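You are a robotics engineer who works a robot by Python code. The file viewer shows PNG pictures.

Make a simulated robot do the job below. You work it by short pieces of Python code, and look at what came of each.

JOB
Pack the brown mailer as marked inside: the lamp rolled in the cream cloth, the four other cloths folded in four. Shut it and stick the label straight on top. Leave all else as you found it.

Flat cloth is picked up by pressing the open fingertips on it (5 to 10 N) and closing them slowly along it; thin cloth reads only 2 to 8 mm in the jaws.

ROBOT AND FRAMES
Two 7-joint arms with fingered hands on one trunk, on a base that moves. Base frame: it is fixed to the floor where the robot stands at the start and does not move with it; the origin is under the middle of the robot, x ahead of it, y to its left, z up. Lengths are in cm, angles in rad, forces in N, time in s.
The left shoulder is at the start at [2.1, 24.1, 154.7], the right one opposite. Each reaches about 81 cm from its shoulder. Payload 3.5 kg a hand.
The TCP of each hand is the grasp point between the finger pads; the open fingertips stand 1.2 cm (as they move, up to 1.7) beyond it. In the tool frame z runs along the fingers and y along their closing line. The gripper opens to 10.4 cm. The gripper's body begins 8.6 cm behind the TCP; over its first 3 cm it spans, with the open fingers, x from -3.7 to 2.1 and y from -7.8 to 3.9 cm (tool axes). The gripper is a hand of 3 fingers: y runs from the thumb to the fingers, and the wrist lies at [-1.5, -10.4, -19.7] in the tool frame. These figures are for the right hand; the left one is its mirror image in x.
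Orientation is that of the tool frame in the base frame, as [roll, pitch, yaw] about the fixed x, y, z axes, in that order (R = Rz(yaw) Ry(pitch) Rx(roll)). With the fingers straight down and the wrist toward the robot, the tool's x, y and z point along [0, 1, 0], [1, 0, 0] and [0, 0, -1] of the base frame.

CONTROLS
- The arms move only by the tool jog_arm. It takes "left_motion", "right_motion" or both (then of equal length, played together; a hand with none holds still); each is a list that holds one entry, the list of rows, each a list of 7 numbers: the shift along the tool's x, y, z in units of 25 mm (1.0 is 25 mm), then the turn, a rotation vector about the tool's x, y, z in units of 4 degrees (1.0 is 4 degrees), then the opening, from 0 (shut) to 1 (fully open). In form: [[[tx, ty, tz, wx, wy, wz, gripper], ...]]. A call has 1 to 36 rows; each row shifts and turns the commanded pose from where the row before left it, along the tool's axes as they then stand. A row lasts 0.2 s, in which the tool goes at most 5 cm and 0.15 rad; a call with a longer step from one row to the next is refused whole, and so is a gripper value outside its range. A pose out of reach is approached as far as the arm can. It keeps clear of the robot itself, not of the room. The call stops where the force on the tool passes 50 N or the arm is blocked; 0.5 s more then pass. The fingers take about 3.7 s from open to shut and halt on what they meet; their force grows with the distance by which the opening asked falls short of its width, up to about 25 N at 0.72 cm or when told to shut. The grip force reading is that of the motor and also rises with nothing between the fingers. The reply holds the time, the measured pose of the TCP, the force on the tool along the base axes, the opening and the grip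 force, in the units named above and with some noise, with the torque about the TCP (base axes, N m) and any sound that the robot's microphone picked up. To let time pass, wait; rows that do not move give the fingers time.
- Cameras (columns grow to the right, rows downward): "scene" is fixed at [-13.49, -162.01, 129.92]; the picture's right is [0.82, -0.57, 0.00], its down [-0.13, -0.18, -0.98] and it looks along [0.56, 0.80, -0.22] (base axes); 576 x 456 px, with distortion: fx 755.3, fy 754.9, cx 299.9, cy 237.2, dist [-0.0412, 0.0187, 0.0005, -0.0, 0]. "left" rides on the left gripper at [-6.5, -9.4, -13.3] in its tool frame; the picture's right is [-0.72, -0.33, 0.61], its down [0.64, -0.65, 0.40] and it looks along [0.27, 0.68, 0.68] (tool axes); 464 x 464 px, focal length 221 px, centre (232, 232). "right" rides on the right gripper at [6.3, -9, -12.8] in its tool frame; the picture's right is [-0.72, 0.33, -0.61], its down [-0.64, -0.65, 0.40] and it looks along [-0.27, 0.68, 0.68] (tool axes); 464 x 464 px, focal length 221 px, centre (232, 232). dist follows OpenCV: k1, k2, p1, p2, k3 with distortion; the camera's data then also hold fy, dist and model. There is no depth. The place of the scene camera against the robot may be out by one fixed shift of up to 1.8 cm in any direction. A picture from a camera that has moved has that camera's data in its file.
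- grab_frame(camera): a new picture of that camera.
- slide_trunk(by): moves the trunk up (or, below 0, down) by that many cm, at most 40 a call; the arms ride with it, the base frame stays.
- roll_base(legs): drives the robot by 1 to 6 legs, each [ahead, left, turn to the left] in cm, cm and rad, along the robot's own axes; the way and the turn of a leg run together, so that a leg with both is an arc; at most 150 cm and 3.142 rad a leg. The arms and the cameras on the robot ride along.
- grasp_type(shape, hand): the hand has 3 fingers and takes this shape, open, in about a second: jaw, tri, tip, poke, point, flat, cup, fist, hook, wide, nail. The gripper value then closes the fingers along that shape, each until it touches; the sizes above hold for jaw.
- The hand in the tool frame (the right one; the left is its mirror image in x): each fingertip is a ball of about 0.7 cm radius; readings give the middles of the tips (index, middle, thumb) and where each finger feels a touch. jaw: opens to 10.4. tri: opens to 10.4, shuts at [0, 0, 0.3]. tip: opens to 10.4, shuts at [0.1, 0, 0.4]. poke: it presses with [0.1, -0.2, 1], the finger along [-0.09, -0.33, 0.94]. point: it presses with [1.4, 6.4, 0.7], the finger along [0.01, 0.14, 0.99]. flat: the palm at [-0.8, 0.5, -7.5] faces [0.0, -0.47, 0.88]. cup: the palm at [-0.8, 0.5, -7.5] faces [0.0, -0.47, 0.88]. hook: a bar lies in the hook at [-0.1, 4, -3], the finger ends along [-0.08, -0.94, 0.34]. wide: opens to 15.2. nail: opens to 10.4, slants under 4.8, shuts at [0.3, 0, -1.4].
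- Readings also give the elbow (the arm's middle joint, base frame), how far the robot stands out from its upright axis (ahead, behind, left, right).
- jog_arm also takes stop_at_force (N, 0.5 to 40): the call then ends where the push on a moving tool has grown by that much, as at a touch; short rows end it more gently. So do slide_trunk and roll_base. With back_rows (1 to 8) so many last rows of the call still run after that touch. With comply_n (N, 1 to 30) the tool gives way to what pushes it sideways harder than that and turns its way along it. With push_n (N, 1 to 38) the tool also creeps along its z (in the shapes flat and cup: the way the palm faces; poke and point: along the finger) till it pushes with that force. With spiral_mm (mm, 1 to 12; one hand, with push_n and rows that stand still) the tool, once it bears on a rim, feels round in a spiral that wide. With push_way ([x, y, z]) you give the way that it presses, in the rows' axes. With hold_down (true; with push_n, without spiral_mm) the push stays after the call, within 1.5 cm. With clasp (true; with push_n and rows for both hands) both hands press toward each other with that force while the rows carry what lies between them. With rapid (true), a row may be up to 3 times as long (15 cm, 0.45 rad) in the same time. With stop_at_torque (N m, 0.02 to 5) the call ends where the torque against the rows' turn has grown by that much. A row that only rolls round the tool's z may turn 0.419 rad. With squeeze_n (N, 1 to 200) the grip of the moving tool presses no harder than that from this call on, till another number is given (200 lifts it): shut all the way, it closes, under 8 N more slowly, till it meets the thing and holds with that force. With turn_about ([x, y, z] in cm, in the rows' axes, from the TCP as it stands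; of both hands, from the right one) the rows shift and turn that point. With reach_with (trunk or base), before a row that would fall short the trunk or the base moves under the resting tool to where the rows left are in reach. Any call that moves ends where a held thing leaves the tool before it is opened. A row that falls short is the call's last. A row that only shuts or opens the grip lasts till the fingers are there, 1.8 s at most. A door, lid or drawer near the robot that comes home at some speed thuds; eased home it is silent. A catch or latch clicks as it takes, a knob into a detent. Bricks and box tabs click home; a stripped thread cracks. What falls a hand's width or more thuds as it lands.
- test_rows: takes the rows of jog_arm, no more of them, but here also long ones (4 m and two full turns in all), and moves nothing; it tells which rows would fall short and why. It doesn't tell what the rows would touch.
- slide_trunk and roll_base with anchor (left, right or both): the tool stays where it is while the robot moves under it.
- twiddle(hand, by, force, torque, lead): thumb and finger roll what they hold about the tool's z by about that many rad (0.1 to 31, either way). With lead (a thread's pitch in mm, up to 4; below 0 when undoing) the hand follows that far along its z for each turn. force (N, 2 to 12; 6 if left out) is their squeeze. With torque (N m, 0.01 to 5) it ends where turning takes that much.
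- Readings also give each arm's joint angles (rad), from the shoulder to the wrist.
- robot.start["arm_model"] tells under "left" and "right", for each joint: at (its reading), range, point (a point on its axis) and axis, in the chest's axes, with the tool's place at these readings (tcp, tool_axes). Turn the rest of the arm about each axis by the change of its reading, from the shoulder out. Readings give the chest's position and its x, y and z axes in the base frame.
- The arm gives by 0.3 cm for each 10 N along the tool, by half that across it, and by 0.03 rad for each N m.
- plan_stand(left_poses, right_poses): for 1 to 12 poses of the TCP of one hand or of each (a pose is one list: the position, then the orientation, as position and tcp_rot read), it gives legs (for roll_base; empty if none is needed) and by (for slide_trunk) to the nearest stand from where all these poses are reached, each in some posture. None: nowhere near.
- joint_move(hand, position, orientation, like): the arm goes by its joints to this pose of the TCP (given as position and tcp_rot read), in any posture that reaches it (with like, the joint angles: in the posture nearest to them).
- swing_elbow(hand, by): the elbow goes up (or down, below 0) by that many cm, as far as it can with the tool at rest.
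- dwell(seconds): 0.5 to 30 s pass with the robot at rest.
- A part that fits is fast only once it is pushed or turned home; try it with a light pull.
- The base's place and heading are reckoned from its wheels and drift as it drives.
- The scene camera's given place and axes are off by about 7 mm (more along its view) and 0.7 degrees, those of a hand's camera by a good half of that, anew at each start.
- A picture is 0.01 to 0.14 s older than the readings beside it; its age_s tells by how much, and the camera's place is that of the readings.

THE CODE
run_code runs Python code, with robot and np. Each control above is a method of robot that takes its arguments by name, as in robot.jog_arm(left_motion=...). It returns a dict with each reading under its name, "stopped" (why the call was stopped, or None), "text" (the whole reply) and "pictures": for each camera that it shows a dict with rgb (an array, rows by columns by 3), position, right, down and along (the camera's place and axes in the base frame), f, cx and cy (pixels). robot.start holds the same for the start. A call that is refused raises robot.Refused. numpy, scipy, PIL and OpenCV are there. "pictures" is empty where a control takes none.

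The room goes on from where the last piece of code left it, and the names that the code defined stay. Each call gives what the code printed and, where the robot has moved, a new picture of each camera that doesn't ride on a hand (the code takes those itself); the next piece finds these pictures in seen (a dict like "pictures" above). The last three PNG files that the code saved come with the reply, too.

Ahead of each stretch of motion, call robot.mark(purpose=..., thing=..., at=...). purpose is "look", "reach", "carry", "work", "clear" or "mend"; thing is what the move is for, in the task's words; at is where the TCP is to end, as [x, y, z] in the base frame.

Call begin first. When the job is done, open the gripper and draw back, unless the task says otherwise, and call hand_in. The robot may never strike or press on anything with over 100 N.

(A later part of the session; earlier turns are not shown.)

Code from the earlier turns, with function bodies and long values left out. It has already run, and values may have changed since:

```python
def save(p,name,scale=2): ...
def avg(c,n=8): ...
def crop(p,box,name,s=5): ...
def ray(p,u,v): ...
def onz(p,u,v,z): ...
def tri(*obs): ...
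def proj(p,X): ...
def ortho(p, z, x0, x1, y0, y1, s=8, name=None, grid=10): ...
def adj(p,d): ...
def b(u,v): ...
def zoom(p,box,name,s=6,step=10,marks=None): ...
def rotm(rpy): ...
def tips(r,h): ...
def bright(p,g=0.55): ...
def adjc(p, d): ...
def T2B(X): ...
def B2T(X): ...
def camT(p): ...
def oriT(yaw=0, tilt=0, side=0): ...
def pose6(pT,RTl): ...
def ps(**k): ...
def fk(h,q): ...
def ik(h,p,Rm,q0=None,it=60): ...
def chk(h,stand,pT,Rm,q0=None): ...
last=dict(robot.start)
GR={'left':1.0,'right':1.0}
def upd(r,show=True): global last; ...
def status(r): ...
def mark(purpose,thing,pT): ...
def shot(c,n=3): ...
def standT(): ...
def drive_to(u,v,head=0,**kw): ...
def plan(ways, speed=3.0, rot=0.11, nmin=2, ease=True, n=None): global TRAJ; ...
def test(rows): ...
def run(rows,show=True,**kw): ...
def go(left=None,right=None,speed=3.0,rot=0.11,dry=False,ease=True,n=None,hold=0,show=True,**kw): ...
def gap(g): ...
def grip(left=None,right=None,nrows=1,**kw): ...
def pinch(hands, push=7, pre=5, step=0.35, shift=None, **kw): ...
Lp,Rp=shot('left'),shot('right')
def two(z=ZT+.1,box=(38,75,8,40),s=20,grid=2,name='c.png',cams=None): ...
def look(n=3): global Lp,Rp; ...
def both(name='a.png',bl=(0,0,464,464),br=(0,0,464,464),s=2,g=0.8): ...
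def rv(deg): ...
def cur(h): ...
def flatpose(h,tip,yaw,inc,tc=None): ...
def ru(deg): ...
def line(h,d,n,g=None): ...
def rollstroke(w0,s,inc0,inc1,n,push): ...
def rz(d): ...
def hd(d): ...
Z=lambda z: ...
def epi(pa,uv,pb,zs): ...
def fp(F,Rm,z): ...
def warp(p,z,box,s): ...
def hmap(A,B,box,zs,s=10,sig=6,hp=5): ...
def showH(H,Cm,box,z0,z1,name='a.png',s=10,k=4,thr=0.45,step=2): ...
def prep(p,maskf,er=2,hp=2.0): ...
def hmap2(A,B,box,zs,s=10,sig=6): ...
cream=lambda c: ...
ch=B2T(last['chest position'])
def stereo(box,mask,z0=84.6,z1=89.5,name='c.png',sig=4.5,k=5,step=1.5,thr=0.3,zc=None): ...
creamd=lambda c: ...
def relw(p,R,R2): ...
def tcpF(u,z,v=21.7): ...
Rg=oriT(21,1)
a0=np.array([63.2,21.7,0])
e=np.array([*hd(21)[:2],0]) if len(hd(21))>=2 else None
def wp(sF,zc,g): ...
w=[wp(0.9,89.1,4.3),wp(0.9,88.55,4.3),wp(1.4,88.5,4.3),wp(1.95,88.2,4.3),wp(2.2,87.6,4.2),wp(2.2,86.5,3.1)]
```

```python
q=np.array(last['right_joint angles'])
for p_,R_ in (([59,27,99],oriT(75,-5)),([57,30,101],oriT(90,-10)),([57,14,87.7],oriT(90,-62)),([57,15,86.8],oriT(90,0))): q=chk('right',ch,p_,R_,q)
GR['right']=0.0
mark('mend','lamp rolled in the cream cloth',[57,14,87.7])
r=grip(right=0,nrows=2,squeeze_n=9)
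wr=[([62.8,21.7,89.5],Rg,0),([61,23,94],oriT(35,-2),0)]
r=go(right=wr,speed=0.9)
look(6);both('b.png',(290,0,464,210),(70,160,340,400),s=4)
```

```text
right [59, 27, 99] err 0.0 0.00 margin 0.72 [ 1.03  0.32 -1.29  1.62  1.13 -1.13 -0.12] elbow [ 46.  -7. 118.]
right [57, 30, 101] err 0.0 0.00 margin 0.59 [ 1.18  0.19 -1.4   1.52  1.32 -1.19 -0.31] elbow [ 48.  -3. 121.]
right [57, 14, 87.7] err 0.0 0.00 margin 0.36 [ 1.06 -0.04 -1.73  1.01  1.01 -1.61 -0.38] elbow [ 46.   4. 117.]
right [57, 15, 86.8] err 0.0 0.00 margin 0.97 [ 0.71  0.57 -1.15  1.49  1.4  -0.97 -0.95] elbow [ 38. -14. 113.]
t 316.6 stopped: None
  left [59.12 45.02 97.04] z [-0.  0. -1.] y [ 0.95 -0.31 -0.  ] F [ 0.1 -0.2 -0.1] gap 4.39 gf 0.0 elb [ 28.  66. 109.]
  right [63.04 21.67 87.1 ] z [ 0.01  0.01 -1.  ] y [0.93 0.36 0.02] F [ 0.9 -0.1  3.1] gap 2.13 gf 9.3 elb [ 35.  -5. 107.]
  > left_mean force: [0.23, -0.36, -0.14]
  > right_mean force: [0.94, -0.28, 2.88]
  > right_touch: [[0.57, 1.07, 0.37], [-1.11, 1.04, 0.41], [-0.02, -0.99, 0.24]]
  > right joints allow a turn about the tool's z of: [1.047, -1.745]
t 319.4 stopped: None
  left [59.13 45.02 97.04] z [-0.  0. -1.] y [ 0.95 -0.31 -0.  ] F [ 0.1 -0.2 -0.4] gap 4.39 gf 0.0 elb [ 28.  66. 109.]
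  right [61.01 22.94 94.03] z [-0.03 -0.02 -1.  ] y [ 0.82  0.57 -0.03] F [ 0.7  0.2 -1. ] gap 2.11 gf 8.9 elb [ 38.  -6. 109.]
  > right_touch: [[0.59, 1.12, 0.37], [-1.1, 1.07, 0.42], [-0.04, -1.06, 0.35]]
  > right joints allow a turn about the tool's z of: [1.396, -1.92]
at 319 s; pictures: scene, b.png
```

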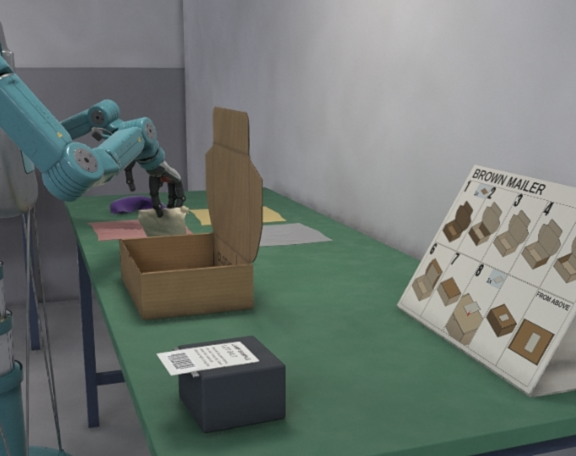

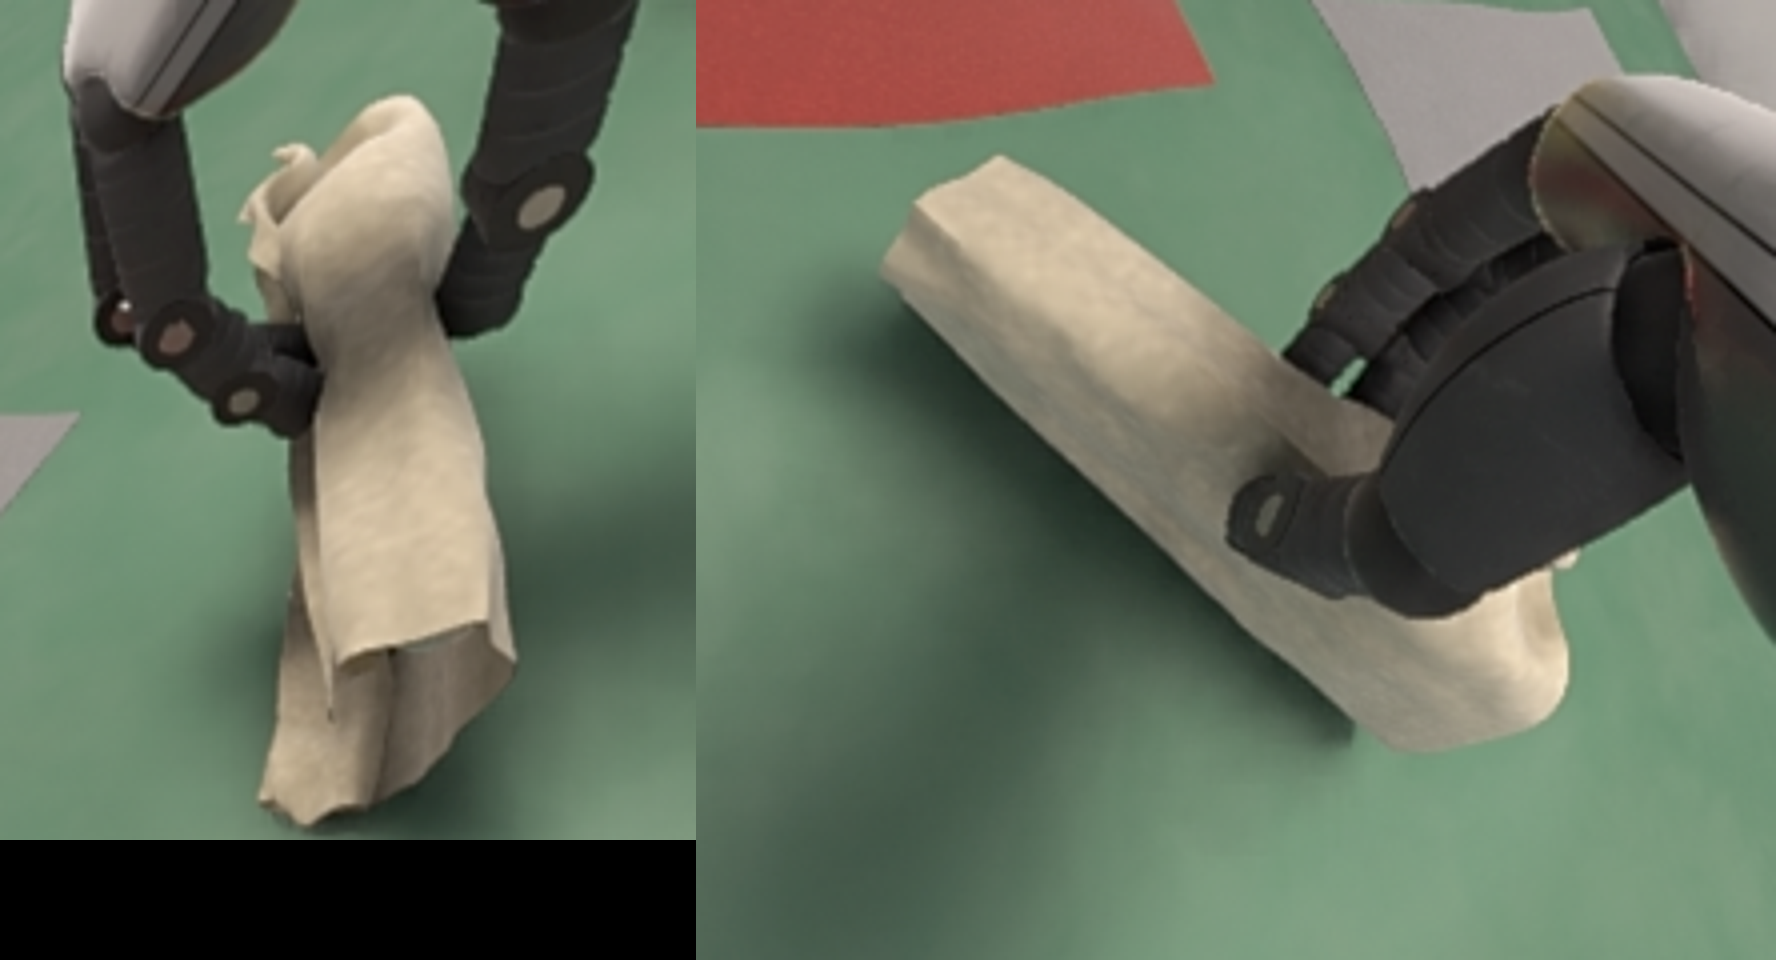

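```python
wr=[([59.5,26,99.5],oriT(60,-4),0),([57.5,29.5,102.5],oriT(90,-8),0)]
r=go(right=wr,speed=1.6,rot=0.1,dry=True)
if 'every row' in r['text']:
    r=go(right=wr,speed=1.6,rot=0.1)
    look(6);both('b.png',s=2)
    S=shot('scene',6);zoom(bright(S,0.8),(100,140,220,250),'s.png',s=8,step=10)
```

```text
TEST 12 rows: every row is in reach
right fingertips at the last pose, as now bent (base frame): [[63.1, 15.0, 101.8], [64.7, 14.5, 101.8], [62.8, 11.6, 102.4]]
t 322.3 stopped: None
  left [59.14 45.02 97.04] z [-0.  0. -1.] y [ 0.95 -0.31 -0.  ] F [0.2 0.1 0.1] gap 4.39 gf 0.0 elb [ 28.  66. 109.]
  right [ 57.51  29.52 102.41] z [-0.   -0.14 -0.99] y [ 0.    0.99 -0.14] F [ 0.3 -0.  -0.4] gap 2.11 gf 9.1 elb [ 45.  -1. 116.]
  > right_touch: [[0.59, 0.99, 0.42], [-1.07, 1.01, 0.33], [0.05, -1.0, 0.29]]
  > right joints allow a turn about the tool's z of: [2.618, -1.222]
at 323 s; pictures: scene, b.png, s.png
```

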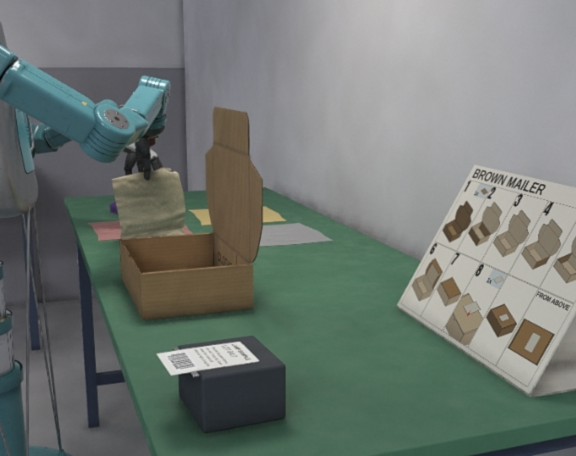

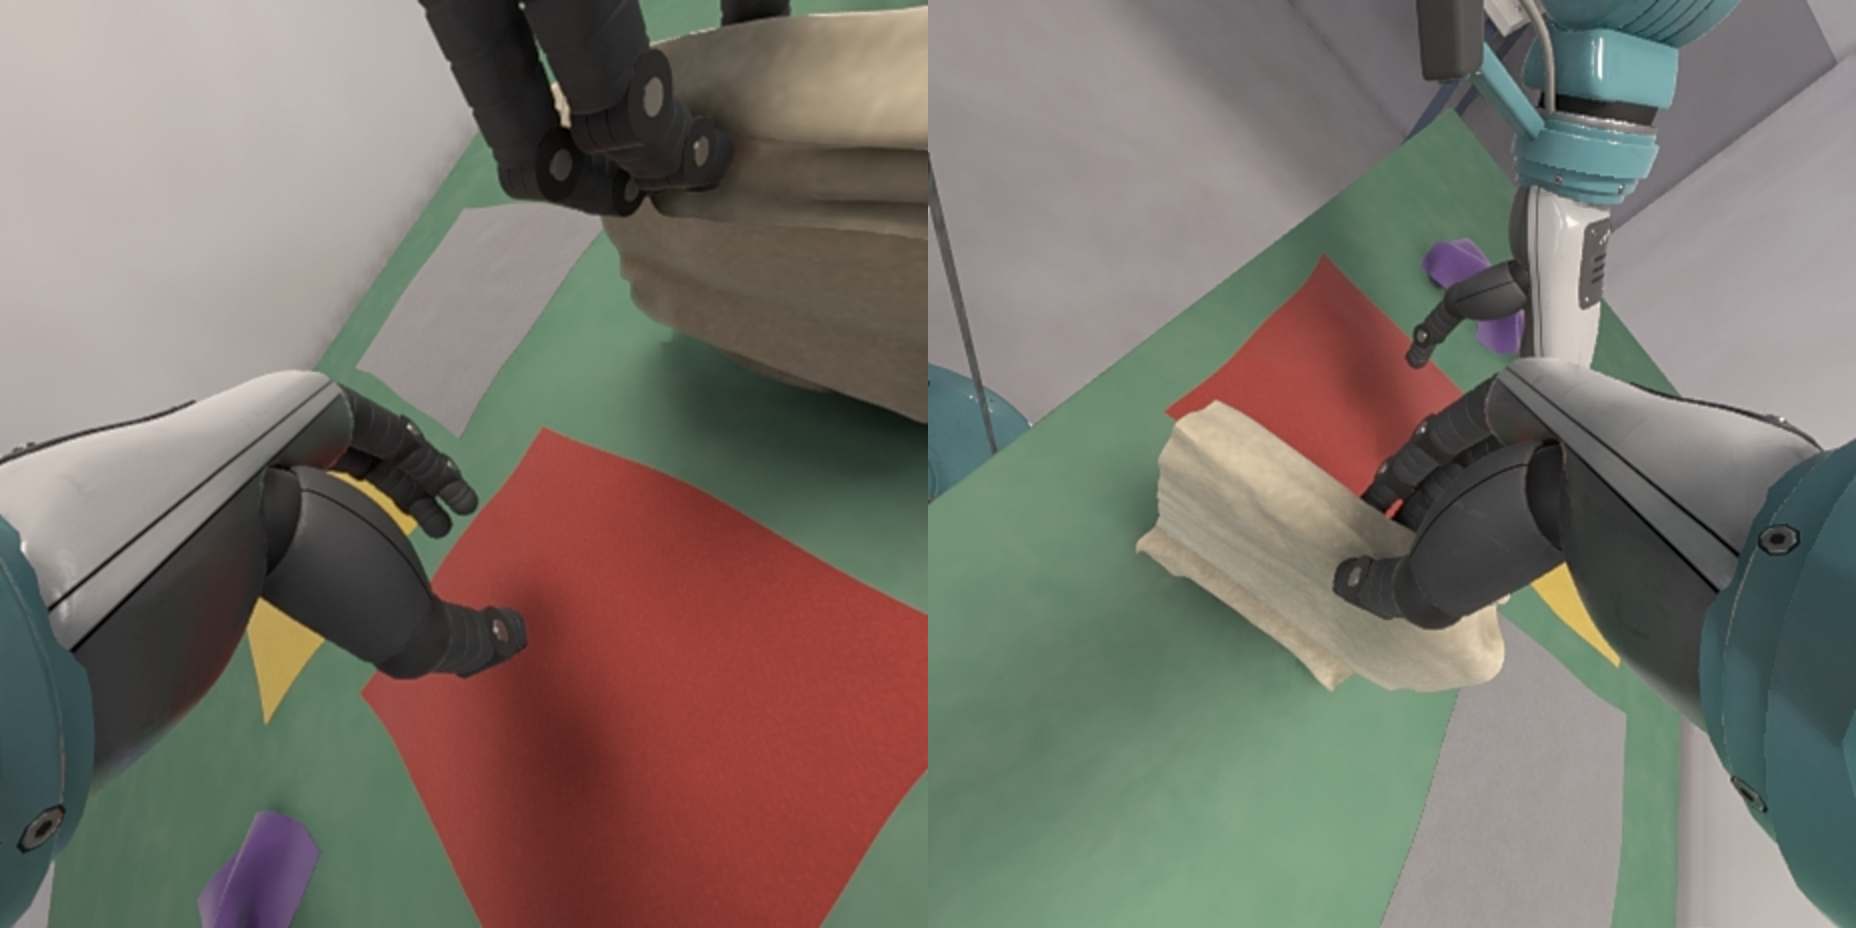

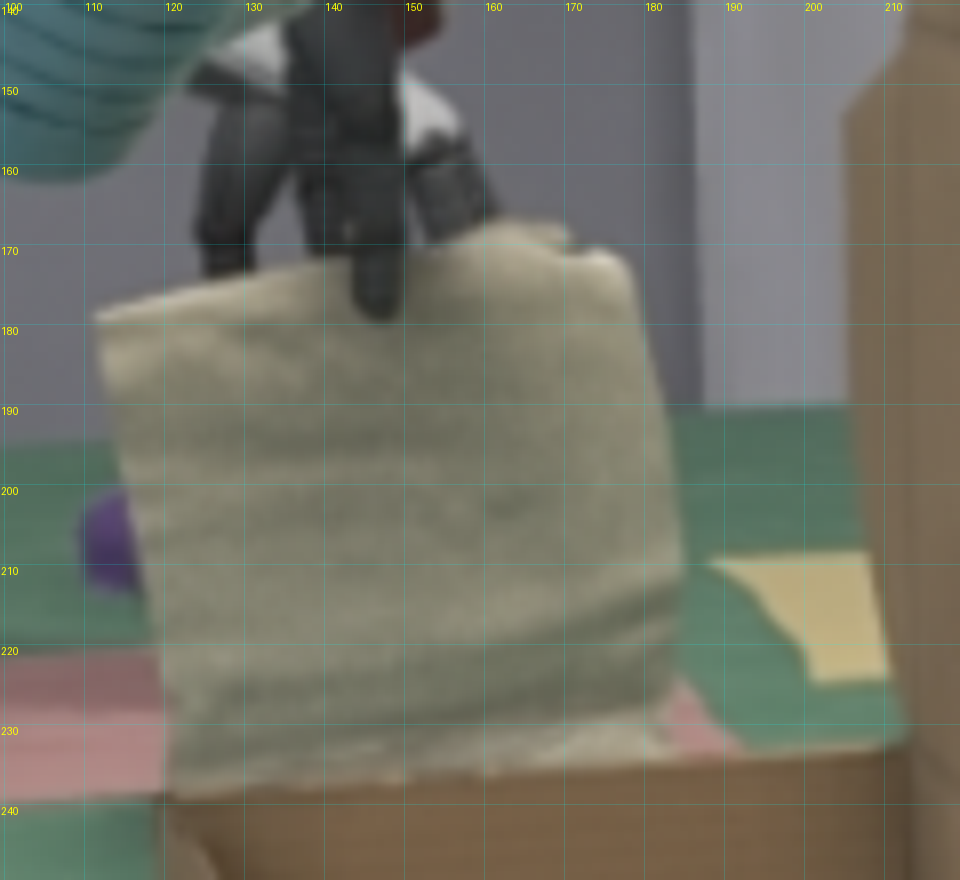

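```python
wr=[([66,25.5,103],oriT(45,0),0),([75.5,21.3,102.5],oriT(0,8),0)]
w2=[([73.5,21.2,100.8],oriT(0,7),0),([66,21,93.8],oriT(0,4),0),([60.5,21,89.2],oriT(0,1),0),([58.6,21,88.0],oriT(0,1),0)]
r=go(right=wr,speed=2.2,rot=0.11,dry=True)
if 'every row' in r['text']:
    r=go(right=wr,speed=2.2,rot=0.11,show=False)
    r=go(right=w2,speed=1.3,show=False)
    r=go(right=[([58.2,21,87.25],oriT(0,1),0)],speed=0.3,stop_at_force=3)
    look(6);both('b.png',(250,20,464,260),(60,130,340,400),s=3.6)
```

```text
TEST 17 rows: every row is in reach
right fingertips at the last pose, as now bent (base frame): [[80.3, 0.6, 102.4], [79.8, -1.0, 102.4], [76.8, 1.0, 102.0]]
t 332.6 stopped: None
  left [59.13 45.02 97.04] z [-0.  0. -1.] y [ 0.95 -0.31 -0.  ] F [ 1.  -0.1 -0.1] gap 4.39 gf 0.0 elb [ 28.  66. 109.]
  right [58.29 21.02 87.3 ] z [ 0.02  0.   -1.  ] y [1.   0.   0.02] F [ 0.5  0.  -0.1] gap 2.11 gf 9.0 elb [ 33.  -4. 105.]
  > right_touch: [[0.62, 1.05, 0.41], [-1.02, 1.09, 0.4], [0.08, -1.13, 0.33]]
  > right joints allow a turn about the tool's z of: [0.873, -2.967]
at 333 s; pictures: scene, b.png
```

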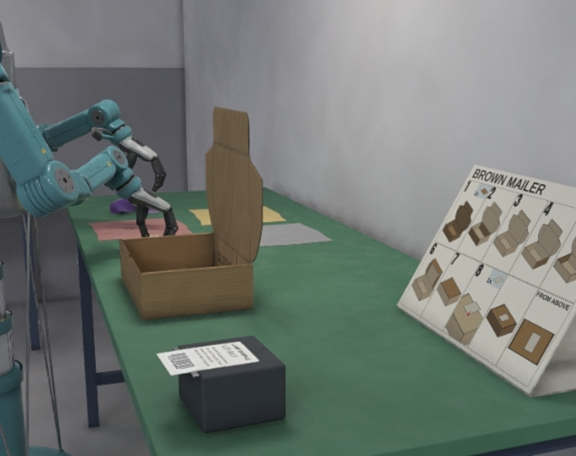

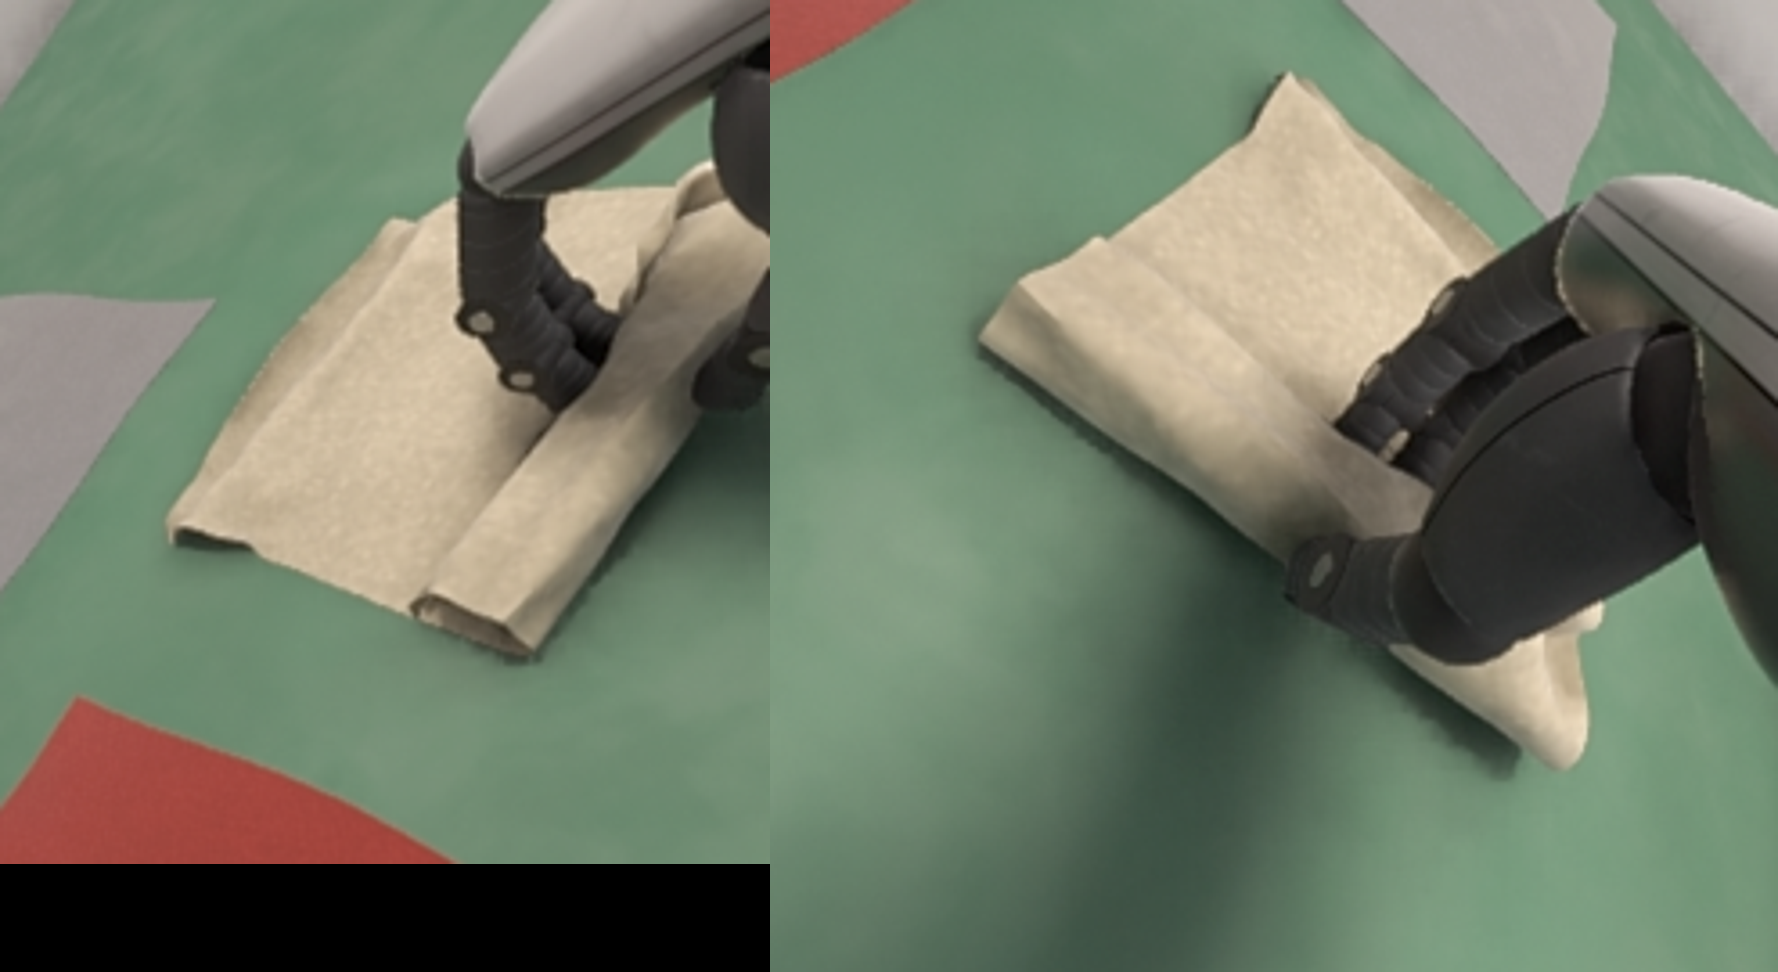

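```python
R0=oriT(0,1)
mark('clear','lamp rolled in the cream cloth',[58.3,21,90.5])
r=go(right=[([58.3,21,87.1],R0,gap(3.3))],n=4,ease=False,hold=1,show=False)
RL0,RR0=oriT(-20,1),oriT(8,1)
mark('reach','cream cloth',[69,27,86.4])
wl=[([60,44,96.7],oriT(-18,0),gap(4.3)),([66,35,95],RL0,gap(3.8)),([69.5,27.3,91.5],RL0,gap(3.4))]
wr=[([58.3,21,90.8],R0,gap(3.4)),([63.5,16.5,92.5],RR0,gap(3.4)),([68.0,14.8,91.5],RR0,gap(3.4))]
r=go(left=wl,right=wr,speed=1.8,dry=True)
if 'every row' in r['text']:
    r=go(left=wl,right=wr,speed=1.8,squeeze_n=200)
    look(8);both('b.png',(150,110,464,464),(0,90,330,464),s=2.5)
    two(85.3,box=(54,76,9,34),s=30,name='a.png')
    H,Cm=stereo((55,74,10,32),creamd,z0=84.5,z1=89,k=6,sig=4)
```

```text
TEST 16 rows: every row is in reach
left fingertips at the last pose, as now bent (base frame): [[76.3, 5.7, 91.1], [77.2, 7.1, 91.1], [71.7, 9.7, 91.1]]
right fingertips at the last pose, as now bent (base frame): [[71.9, -3.6, 91.2], [71.7, -5.2, 91.2], [67.0, -3.5, 91.2]]
t 337.5 stopped: None
  left [69.5  27.33 91.49] z [ 0.02 -0.01 -1.  ] y [ 0.94 -0.34  0.02] F [ 0.8 -0.5 -0.1] gap 3.47 gf 0.1 elb [ 39.  50. 108.]
  right [68.   14.7  91.56] z [ 0.02 -0.   -1.  ] y [0.99 0.13 0.02] F [ 0.3 -0.   0.2] gap 3.55 gf 0.0 elb [ 38.  -8. 109.]
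  > left joints allow a turn about the tool's z of: [1.396, -1.222]
  > right joints allow a turn about the tool's z of: [1.745, -1.92]
du -0.21 0.43
at 338 s; pictures: scene, b.png, a.png, c.png
```

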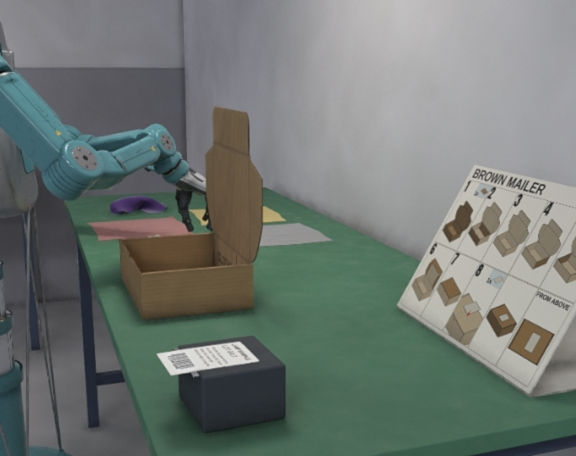

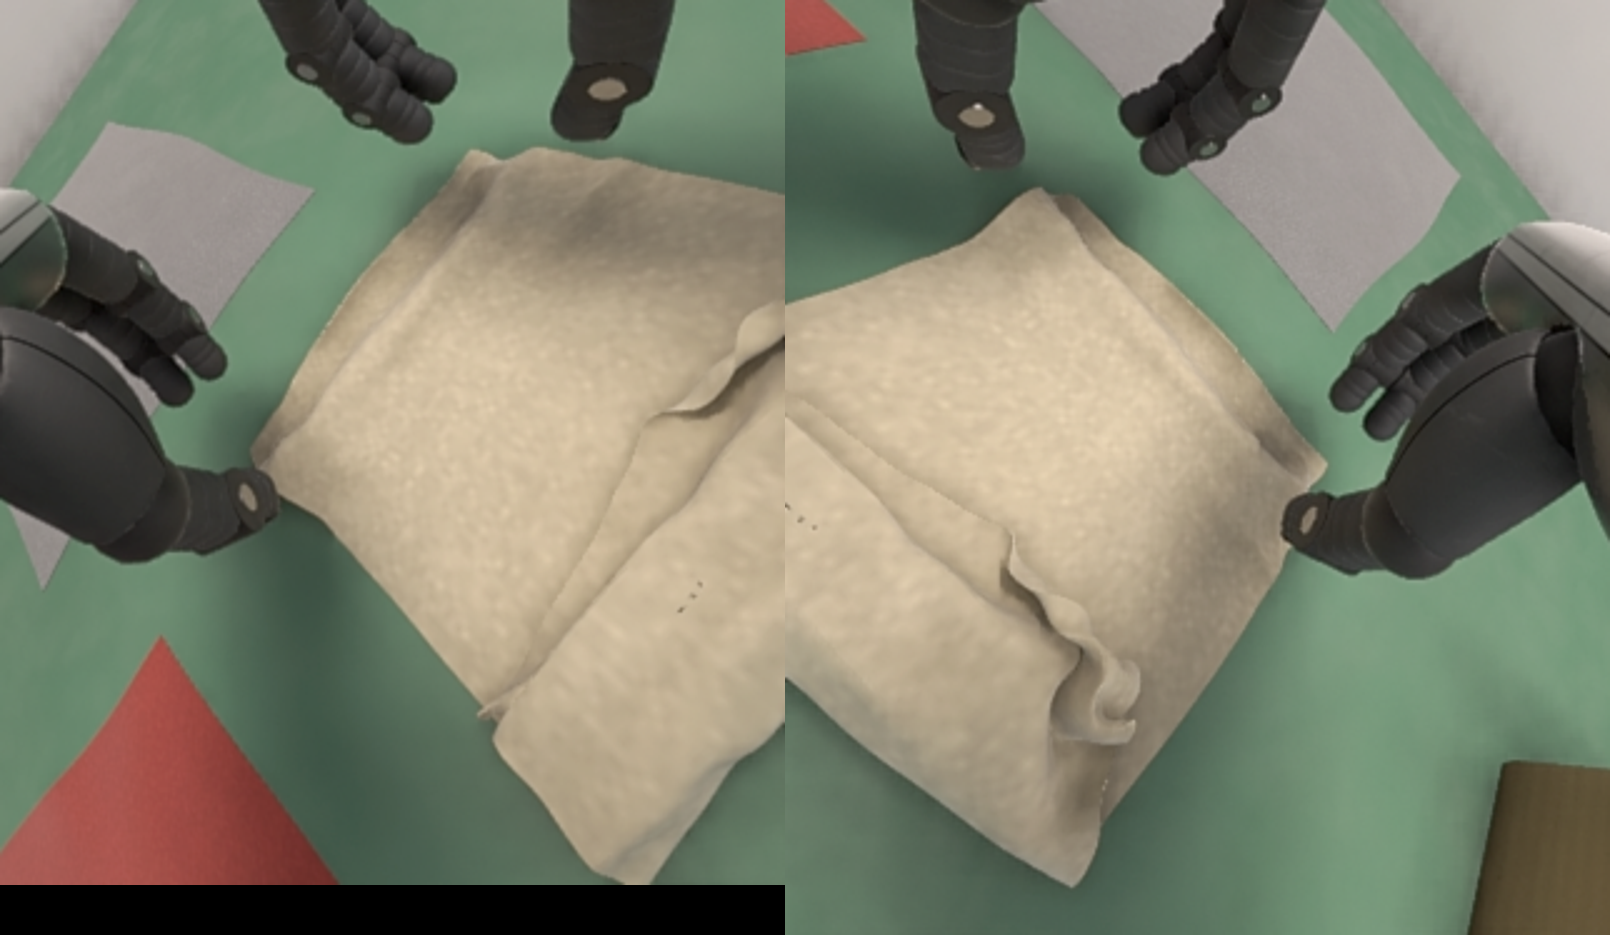

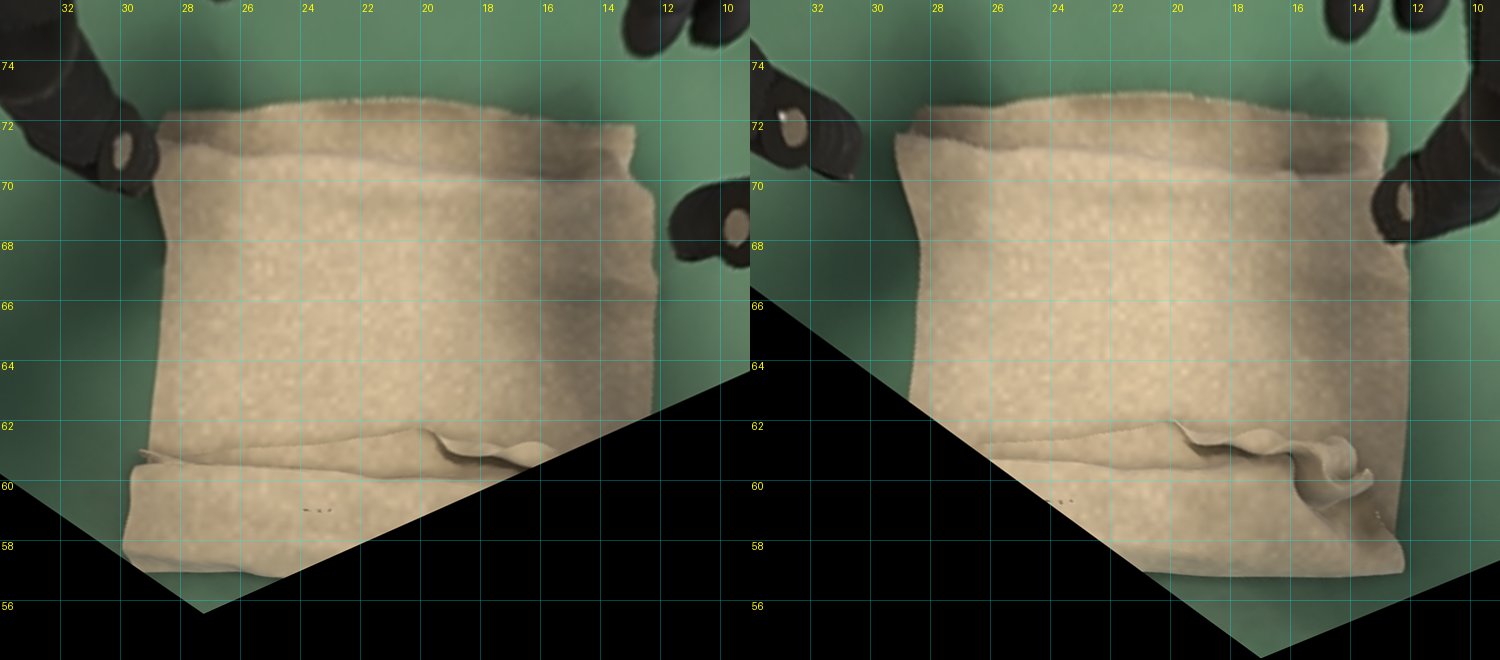

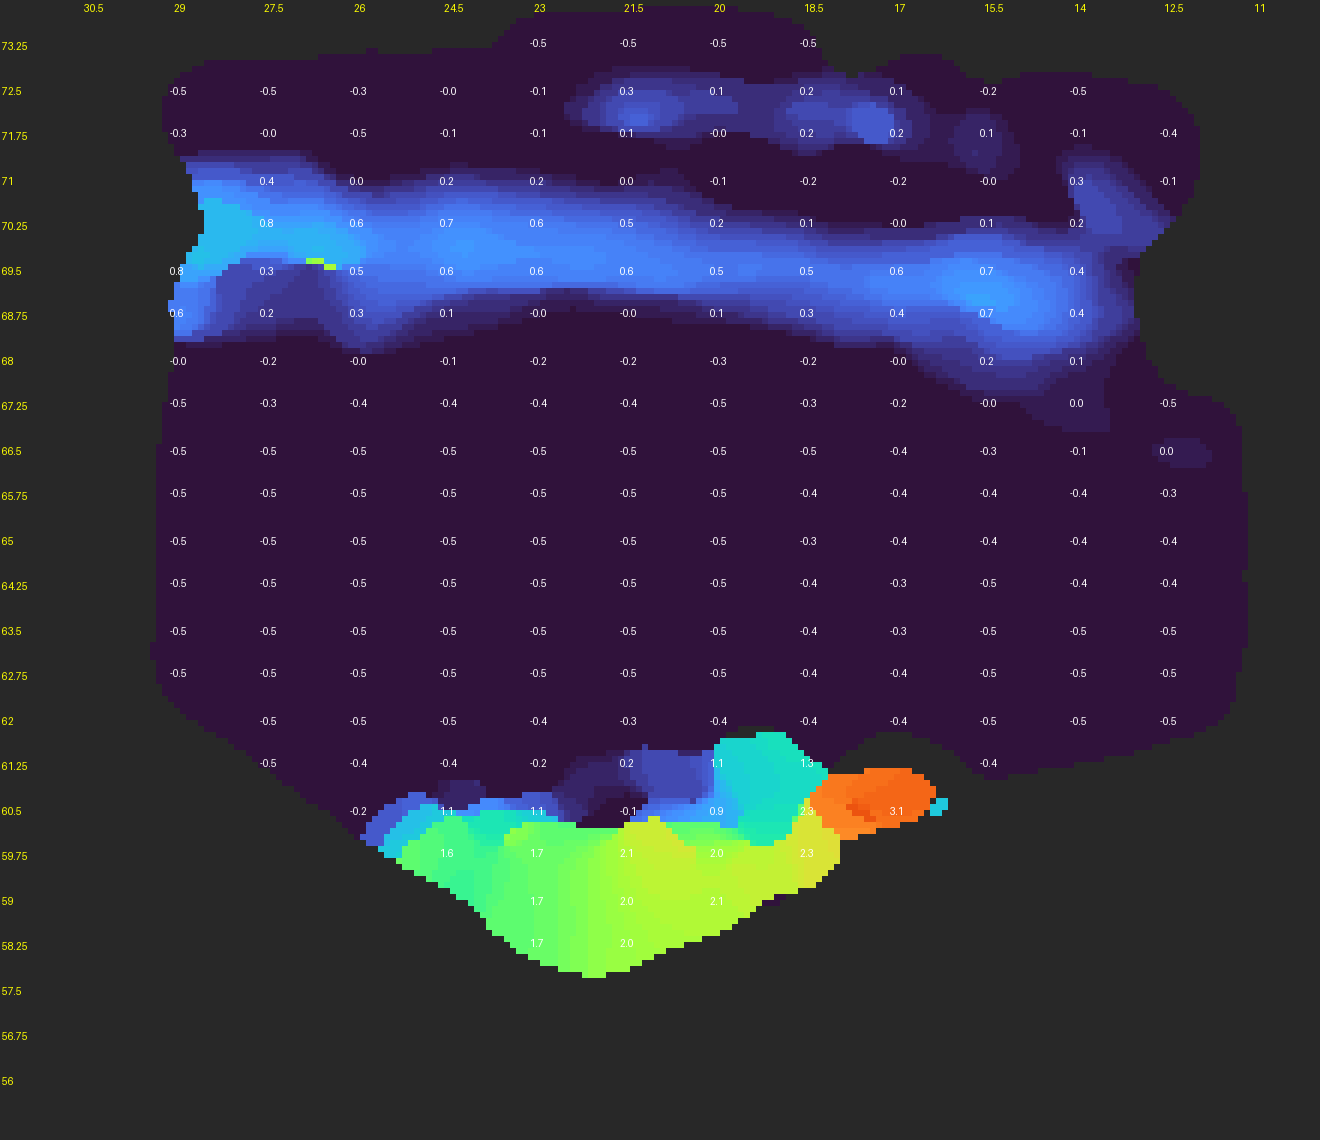

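```python
pL=np.array([70.3,26.8,86.35]);pR=np.array([69.6,14.3,86.35])
r=go(left=[(pL+[0,0,1.9],RL0,gap(3.1)),(pL,RL0,gap(3.1))],right=[(pR+[0,0,1.9],RR0,gap(3.1)),(pR,RR0,gap(3.1))],speed=1.1,stop_at_force=5,show=False)
mark('work','cream cloth',pL)
r=pinch(['left','right'],push=7,pre=4,step=0.3,shift={'left':-0.2,'right':-0.2})
look(8);both('b.png',(150,110,464,440),(0,90,330,420),s=2.7)
H,Cm=stereo((55,74,10,32),creamd,z0=84.3,z1=89.5,k=6,sig=4)
two(87,box=(54,76,9,34),s=30,name='a.png')
```

```text
t 345.6 stopped: None
  left [70.09 26.65 85.69] z [ 0.02 -0.01 -1.  ] y [ 0.94 -0.35  0.02] F [-0.2 -2.3  7.1] gap 0.45 gf 25.4 elb [ 38.  49. 108.]
  right [69.42 14.46 85.73] z [ 0.03  0.01 -1.  ] y [0.99 0.14 0.03] F [0.7 0.9 7.3] gap 0.38 gf 25.1 elb [ 37.  -6. 108.]
  > left_mean force: [-0.49, -1.71, 6.95]
  > left_touch: [[-0.64, 0.91, 1.13], -, -]
  > right_mean force: [0.64, 0.62, 7.18]
  > right_touch: [[0.92, 0.82, 1.07], -, -]
  > left joints allow a turn about the tool's z of: [1.047, -0.873]
  > right joints allow a turn about the tool's z of: [1.396, -1.396]
du -0.25 0.28
at 350 s; pictures: scene, b.png, c.png, a.png
```

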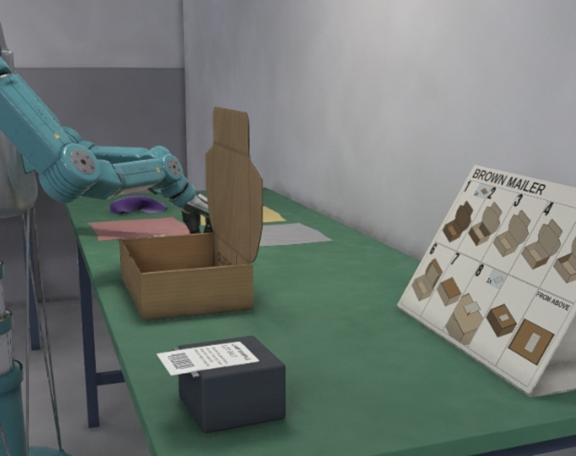

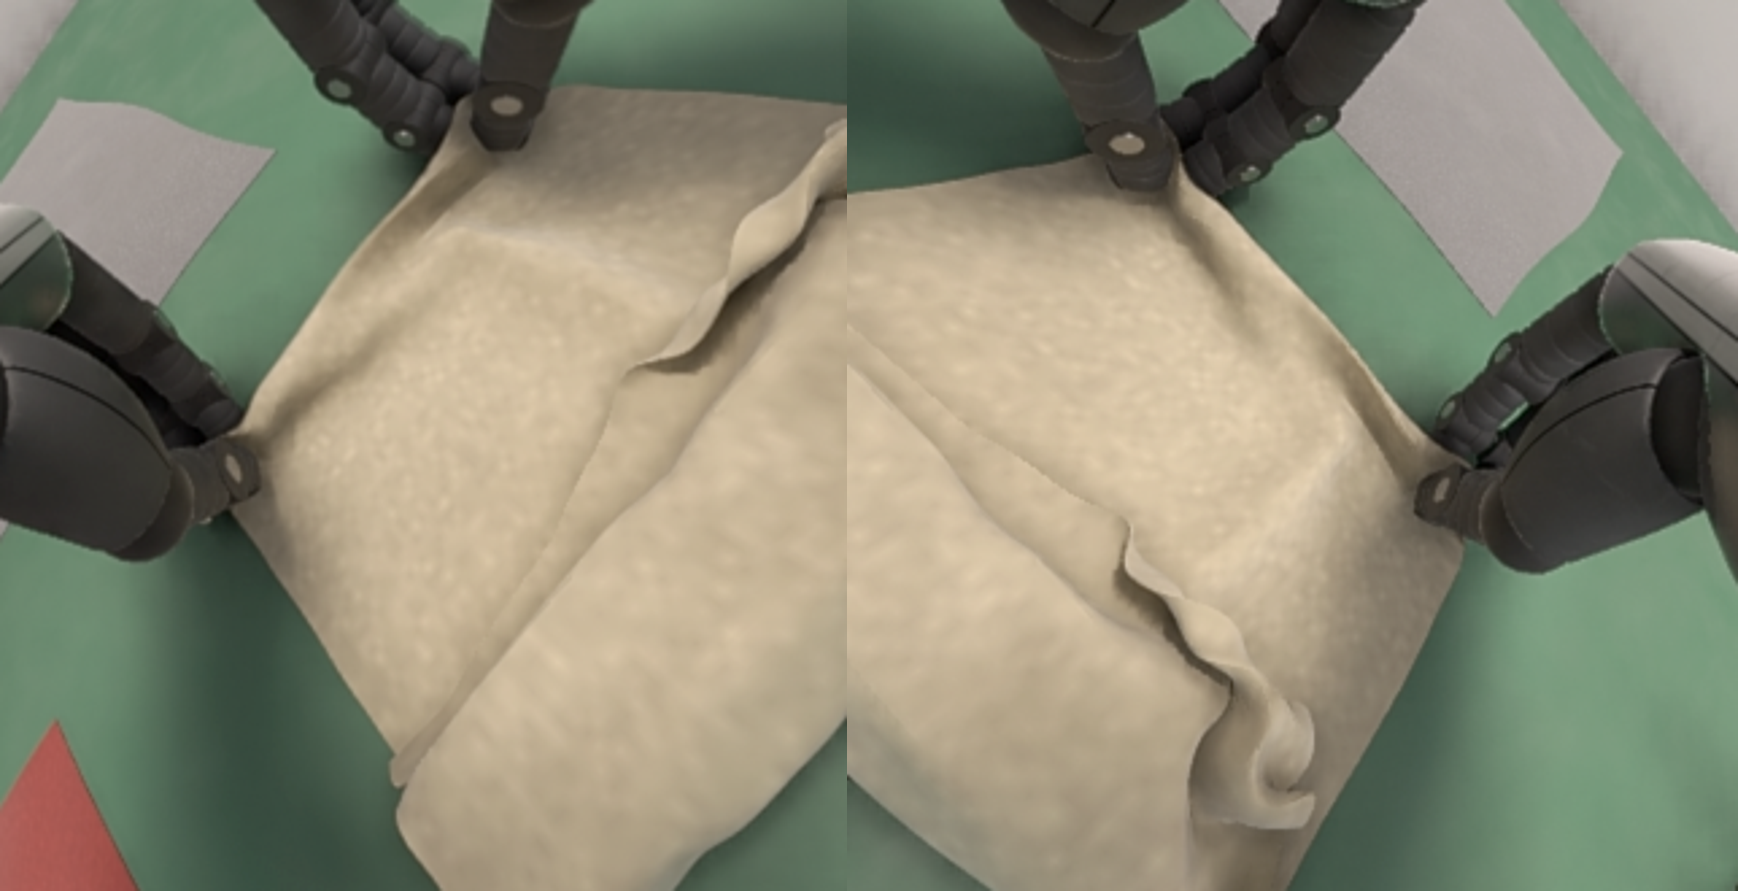

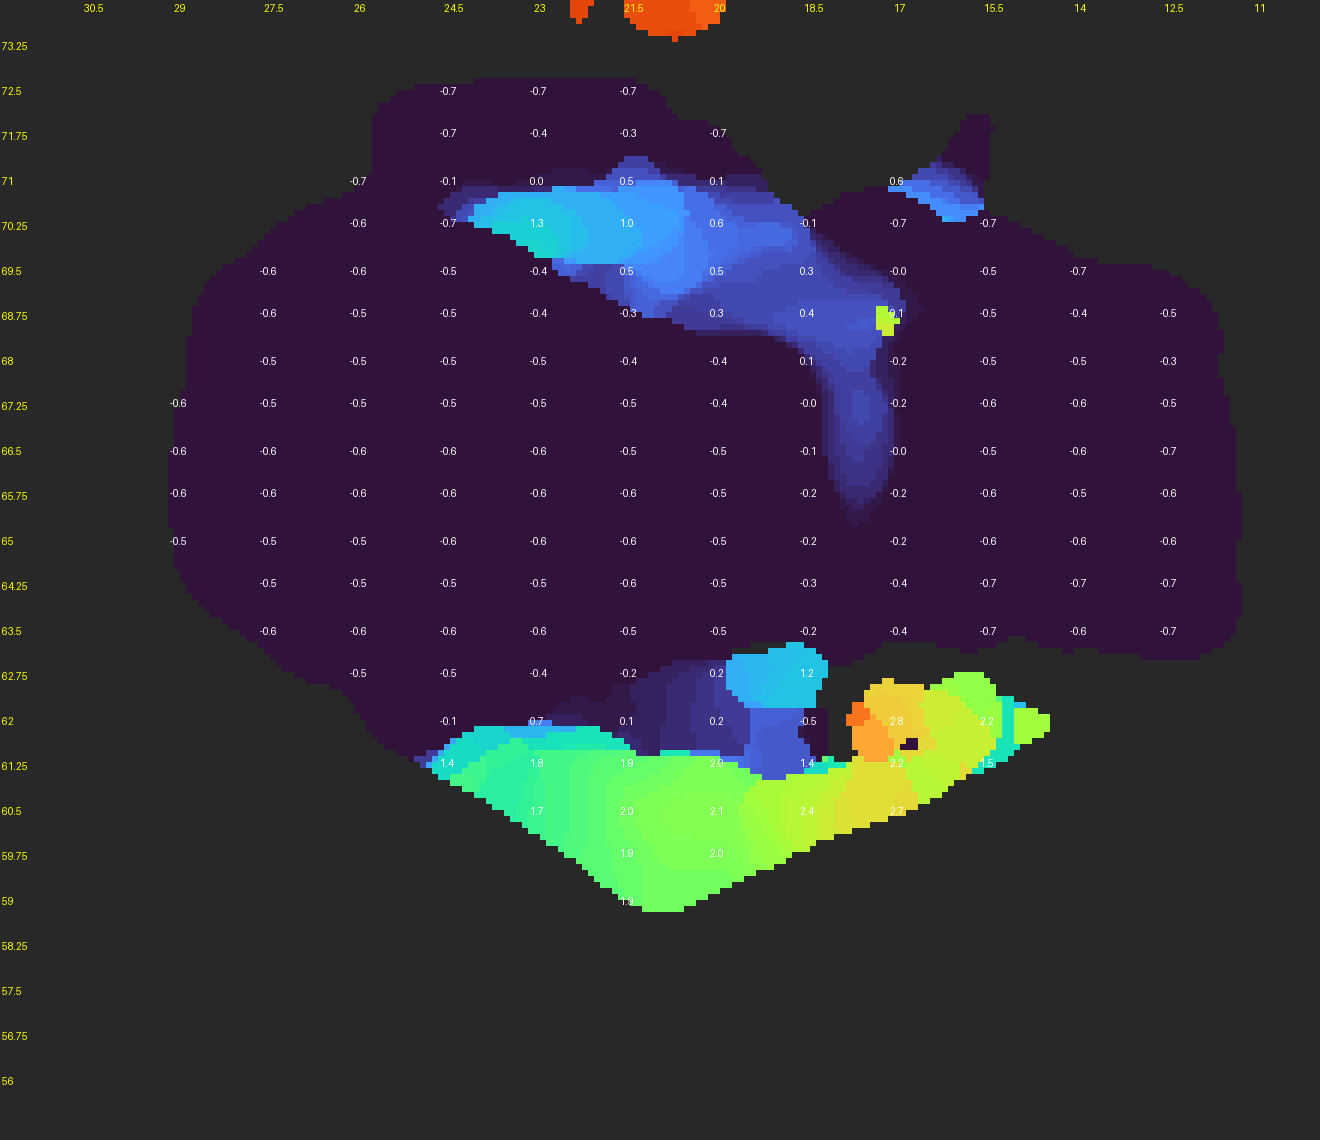

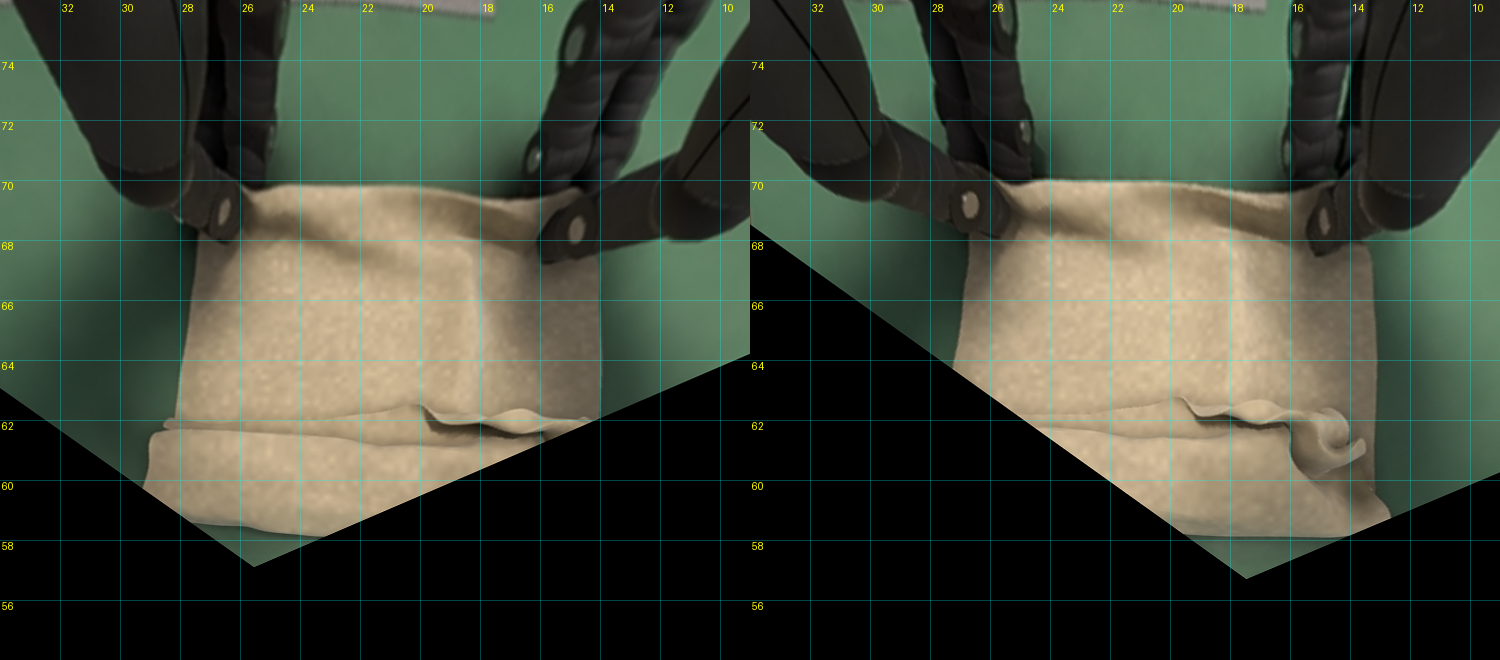

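```python
def tw(E,v,t,R): 
    Rm=rv(-t)@R;return (np.array([E[0],v,E[1]])-0.9*Rm[:,2]*[1,0,1],Rm,0)
EL=[(68.7,89.0),(65.7,92.0),(61.8,93.0),(59,92.3),(57.1,90.4)]
ER=[(68.2,88.8),(65.4,91.5),(61.8,92.4),(59.6,91.8),(58.2,90.5)]
ts=[3,8,14,19,23]
wl=[tw(E,26.7+0.13*i,t,RL0) for i,(E,t) in enumerate(zip(EL,ts))]
wr=[tw(E,14.45,t,RR0) for i,(E,t) in enumerate(zip(ER,ts))]
r=go(left=wl+[([55.9,27.3,87.5],rv(-27)@RL0,0)],right=wr+[([56.7,14.4,88.7],rv(-27)@RR0,0)],speed=1.0,dry=True)
if 'every row' in r['text']:
    mark('work','cream cloth',[55.9,27.3,87.5])
    r=go(left=wl,right=wr,speed=1.0)
    look(6);both('b.png',(150,110,464,440),(0,90,330,420),s=2.7)
    two(87,box=(52,70,9,34),s=30,name='a.png')
```

```text
TEST 25 rows: every row is in reach
left fingertips at the last pose, as now bent (base frame): [[61.8, 10.9, 87.6], [62.2, 12.3, 87.7], [61.0, 11.9, 87.3]]
right fingertips at the last pose, as now bent (base frame): [[59.3, -0.7, 88.8], [58.7, -2.4, 88.9], [58.2, -1.1, 88.6]]
t 357.4 stopped: None
  left [56.64 27.17 91.23] z [ 0.4  -0.   -0.92] y [ 0.86 -0.34  0.38] F [ 1.5 -2.   0.3] gap 0.31 gf 25.2 elb [ 25.  55. 103.]
  right [57.79 14.46 91.47] z [ 0.4  -0.   -0.92] y [0.91 0.14 0.39] F [0.3 3.4 0.1] gap 0.1 gf 25.6 elb [ 26. -12. 105.]
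  > left joints allow a turn about the tool's z of: [4.363, -0.698]
  > right joints allow a turn about the tool's z of: [1.047, -1.745]
at 361 s; pictures: scene, b.png, a.png
```

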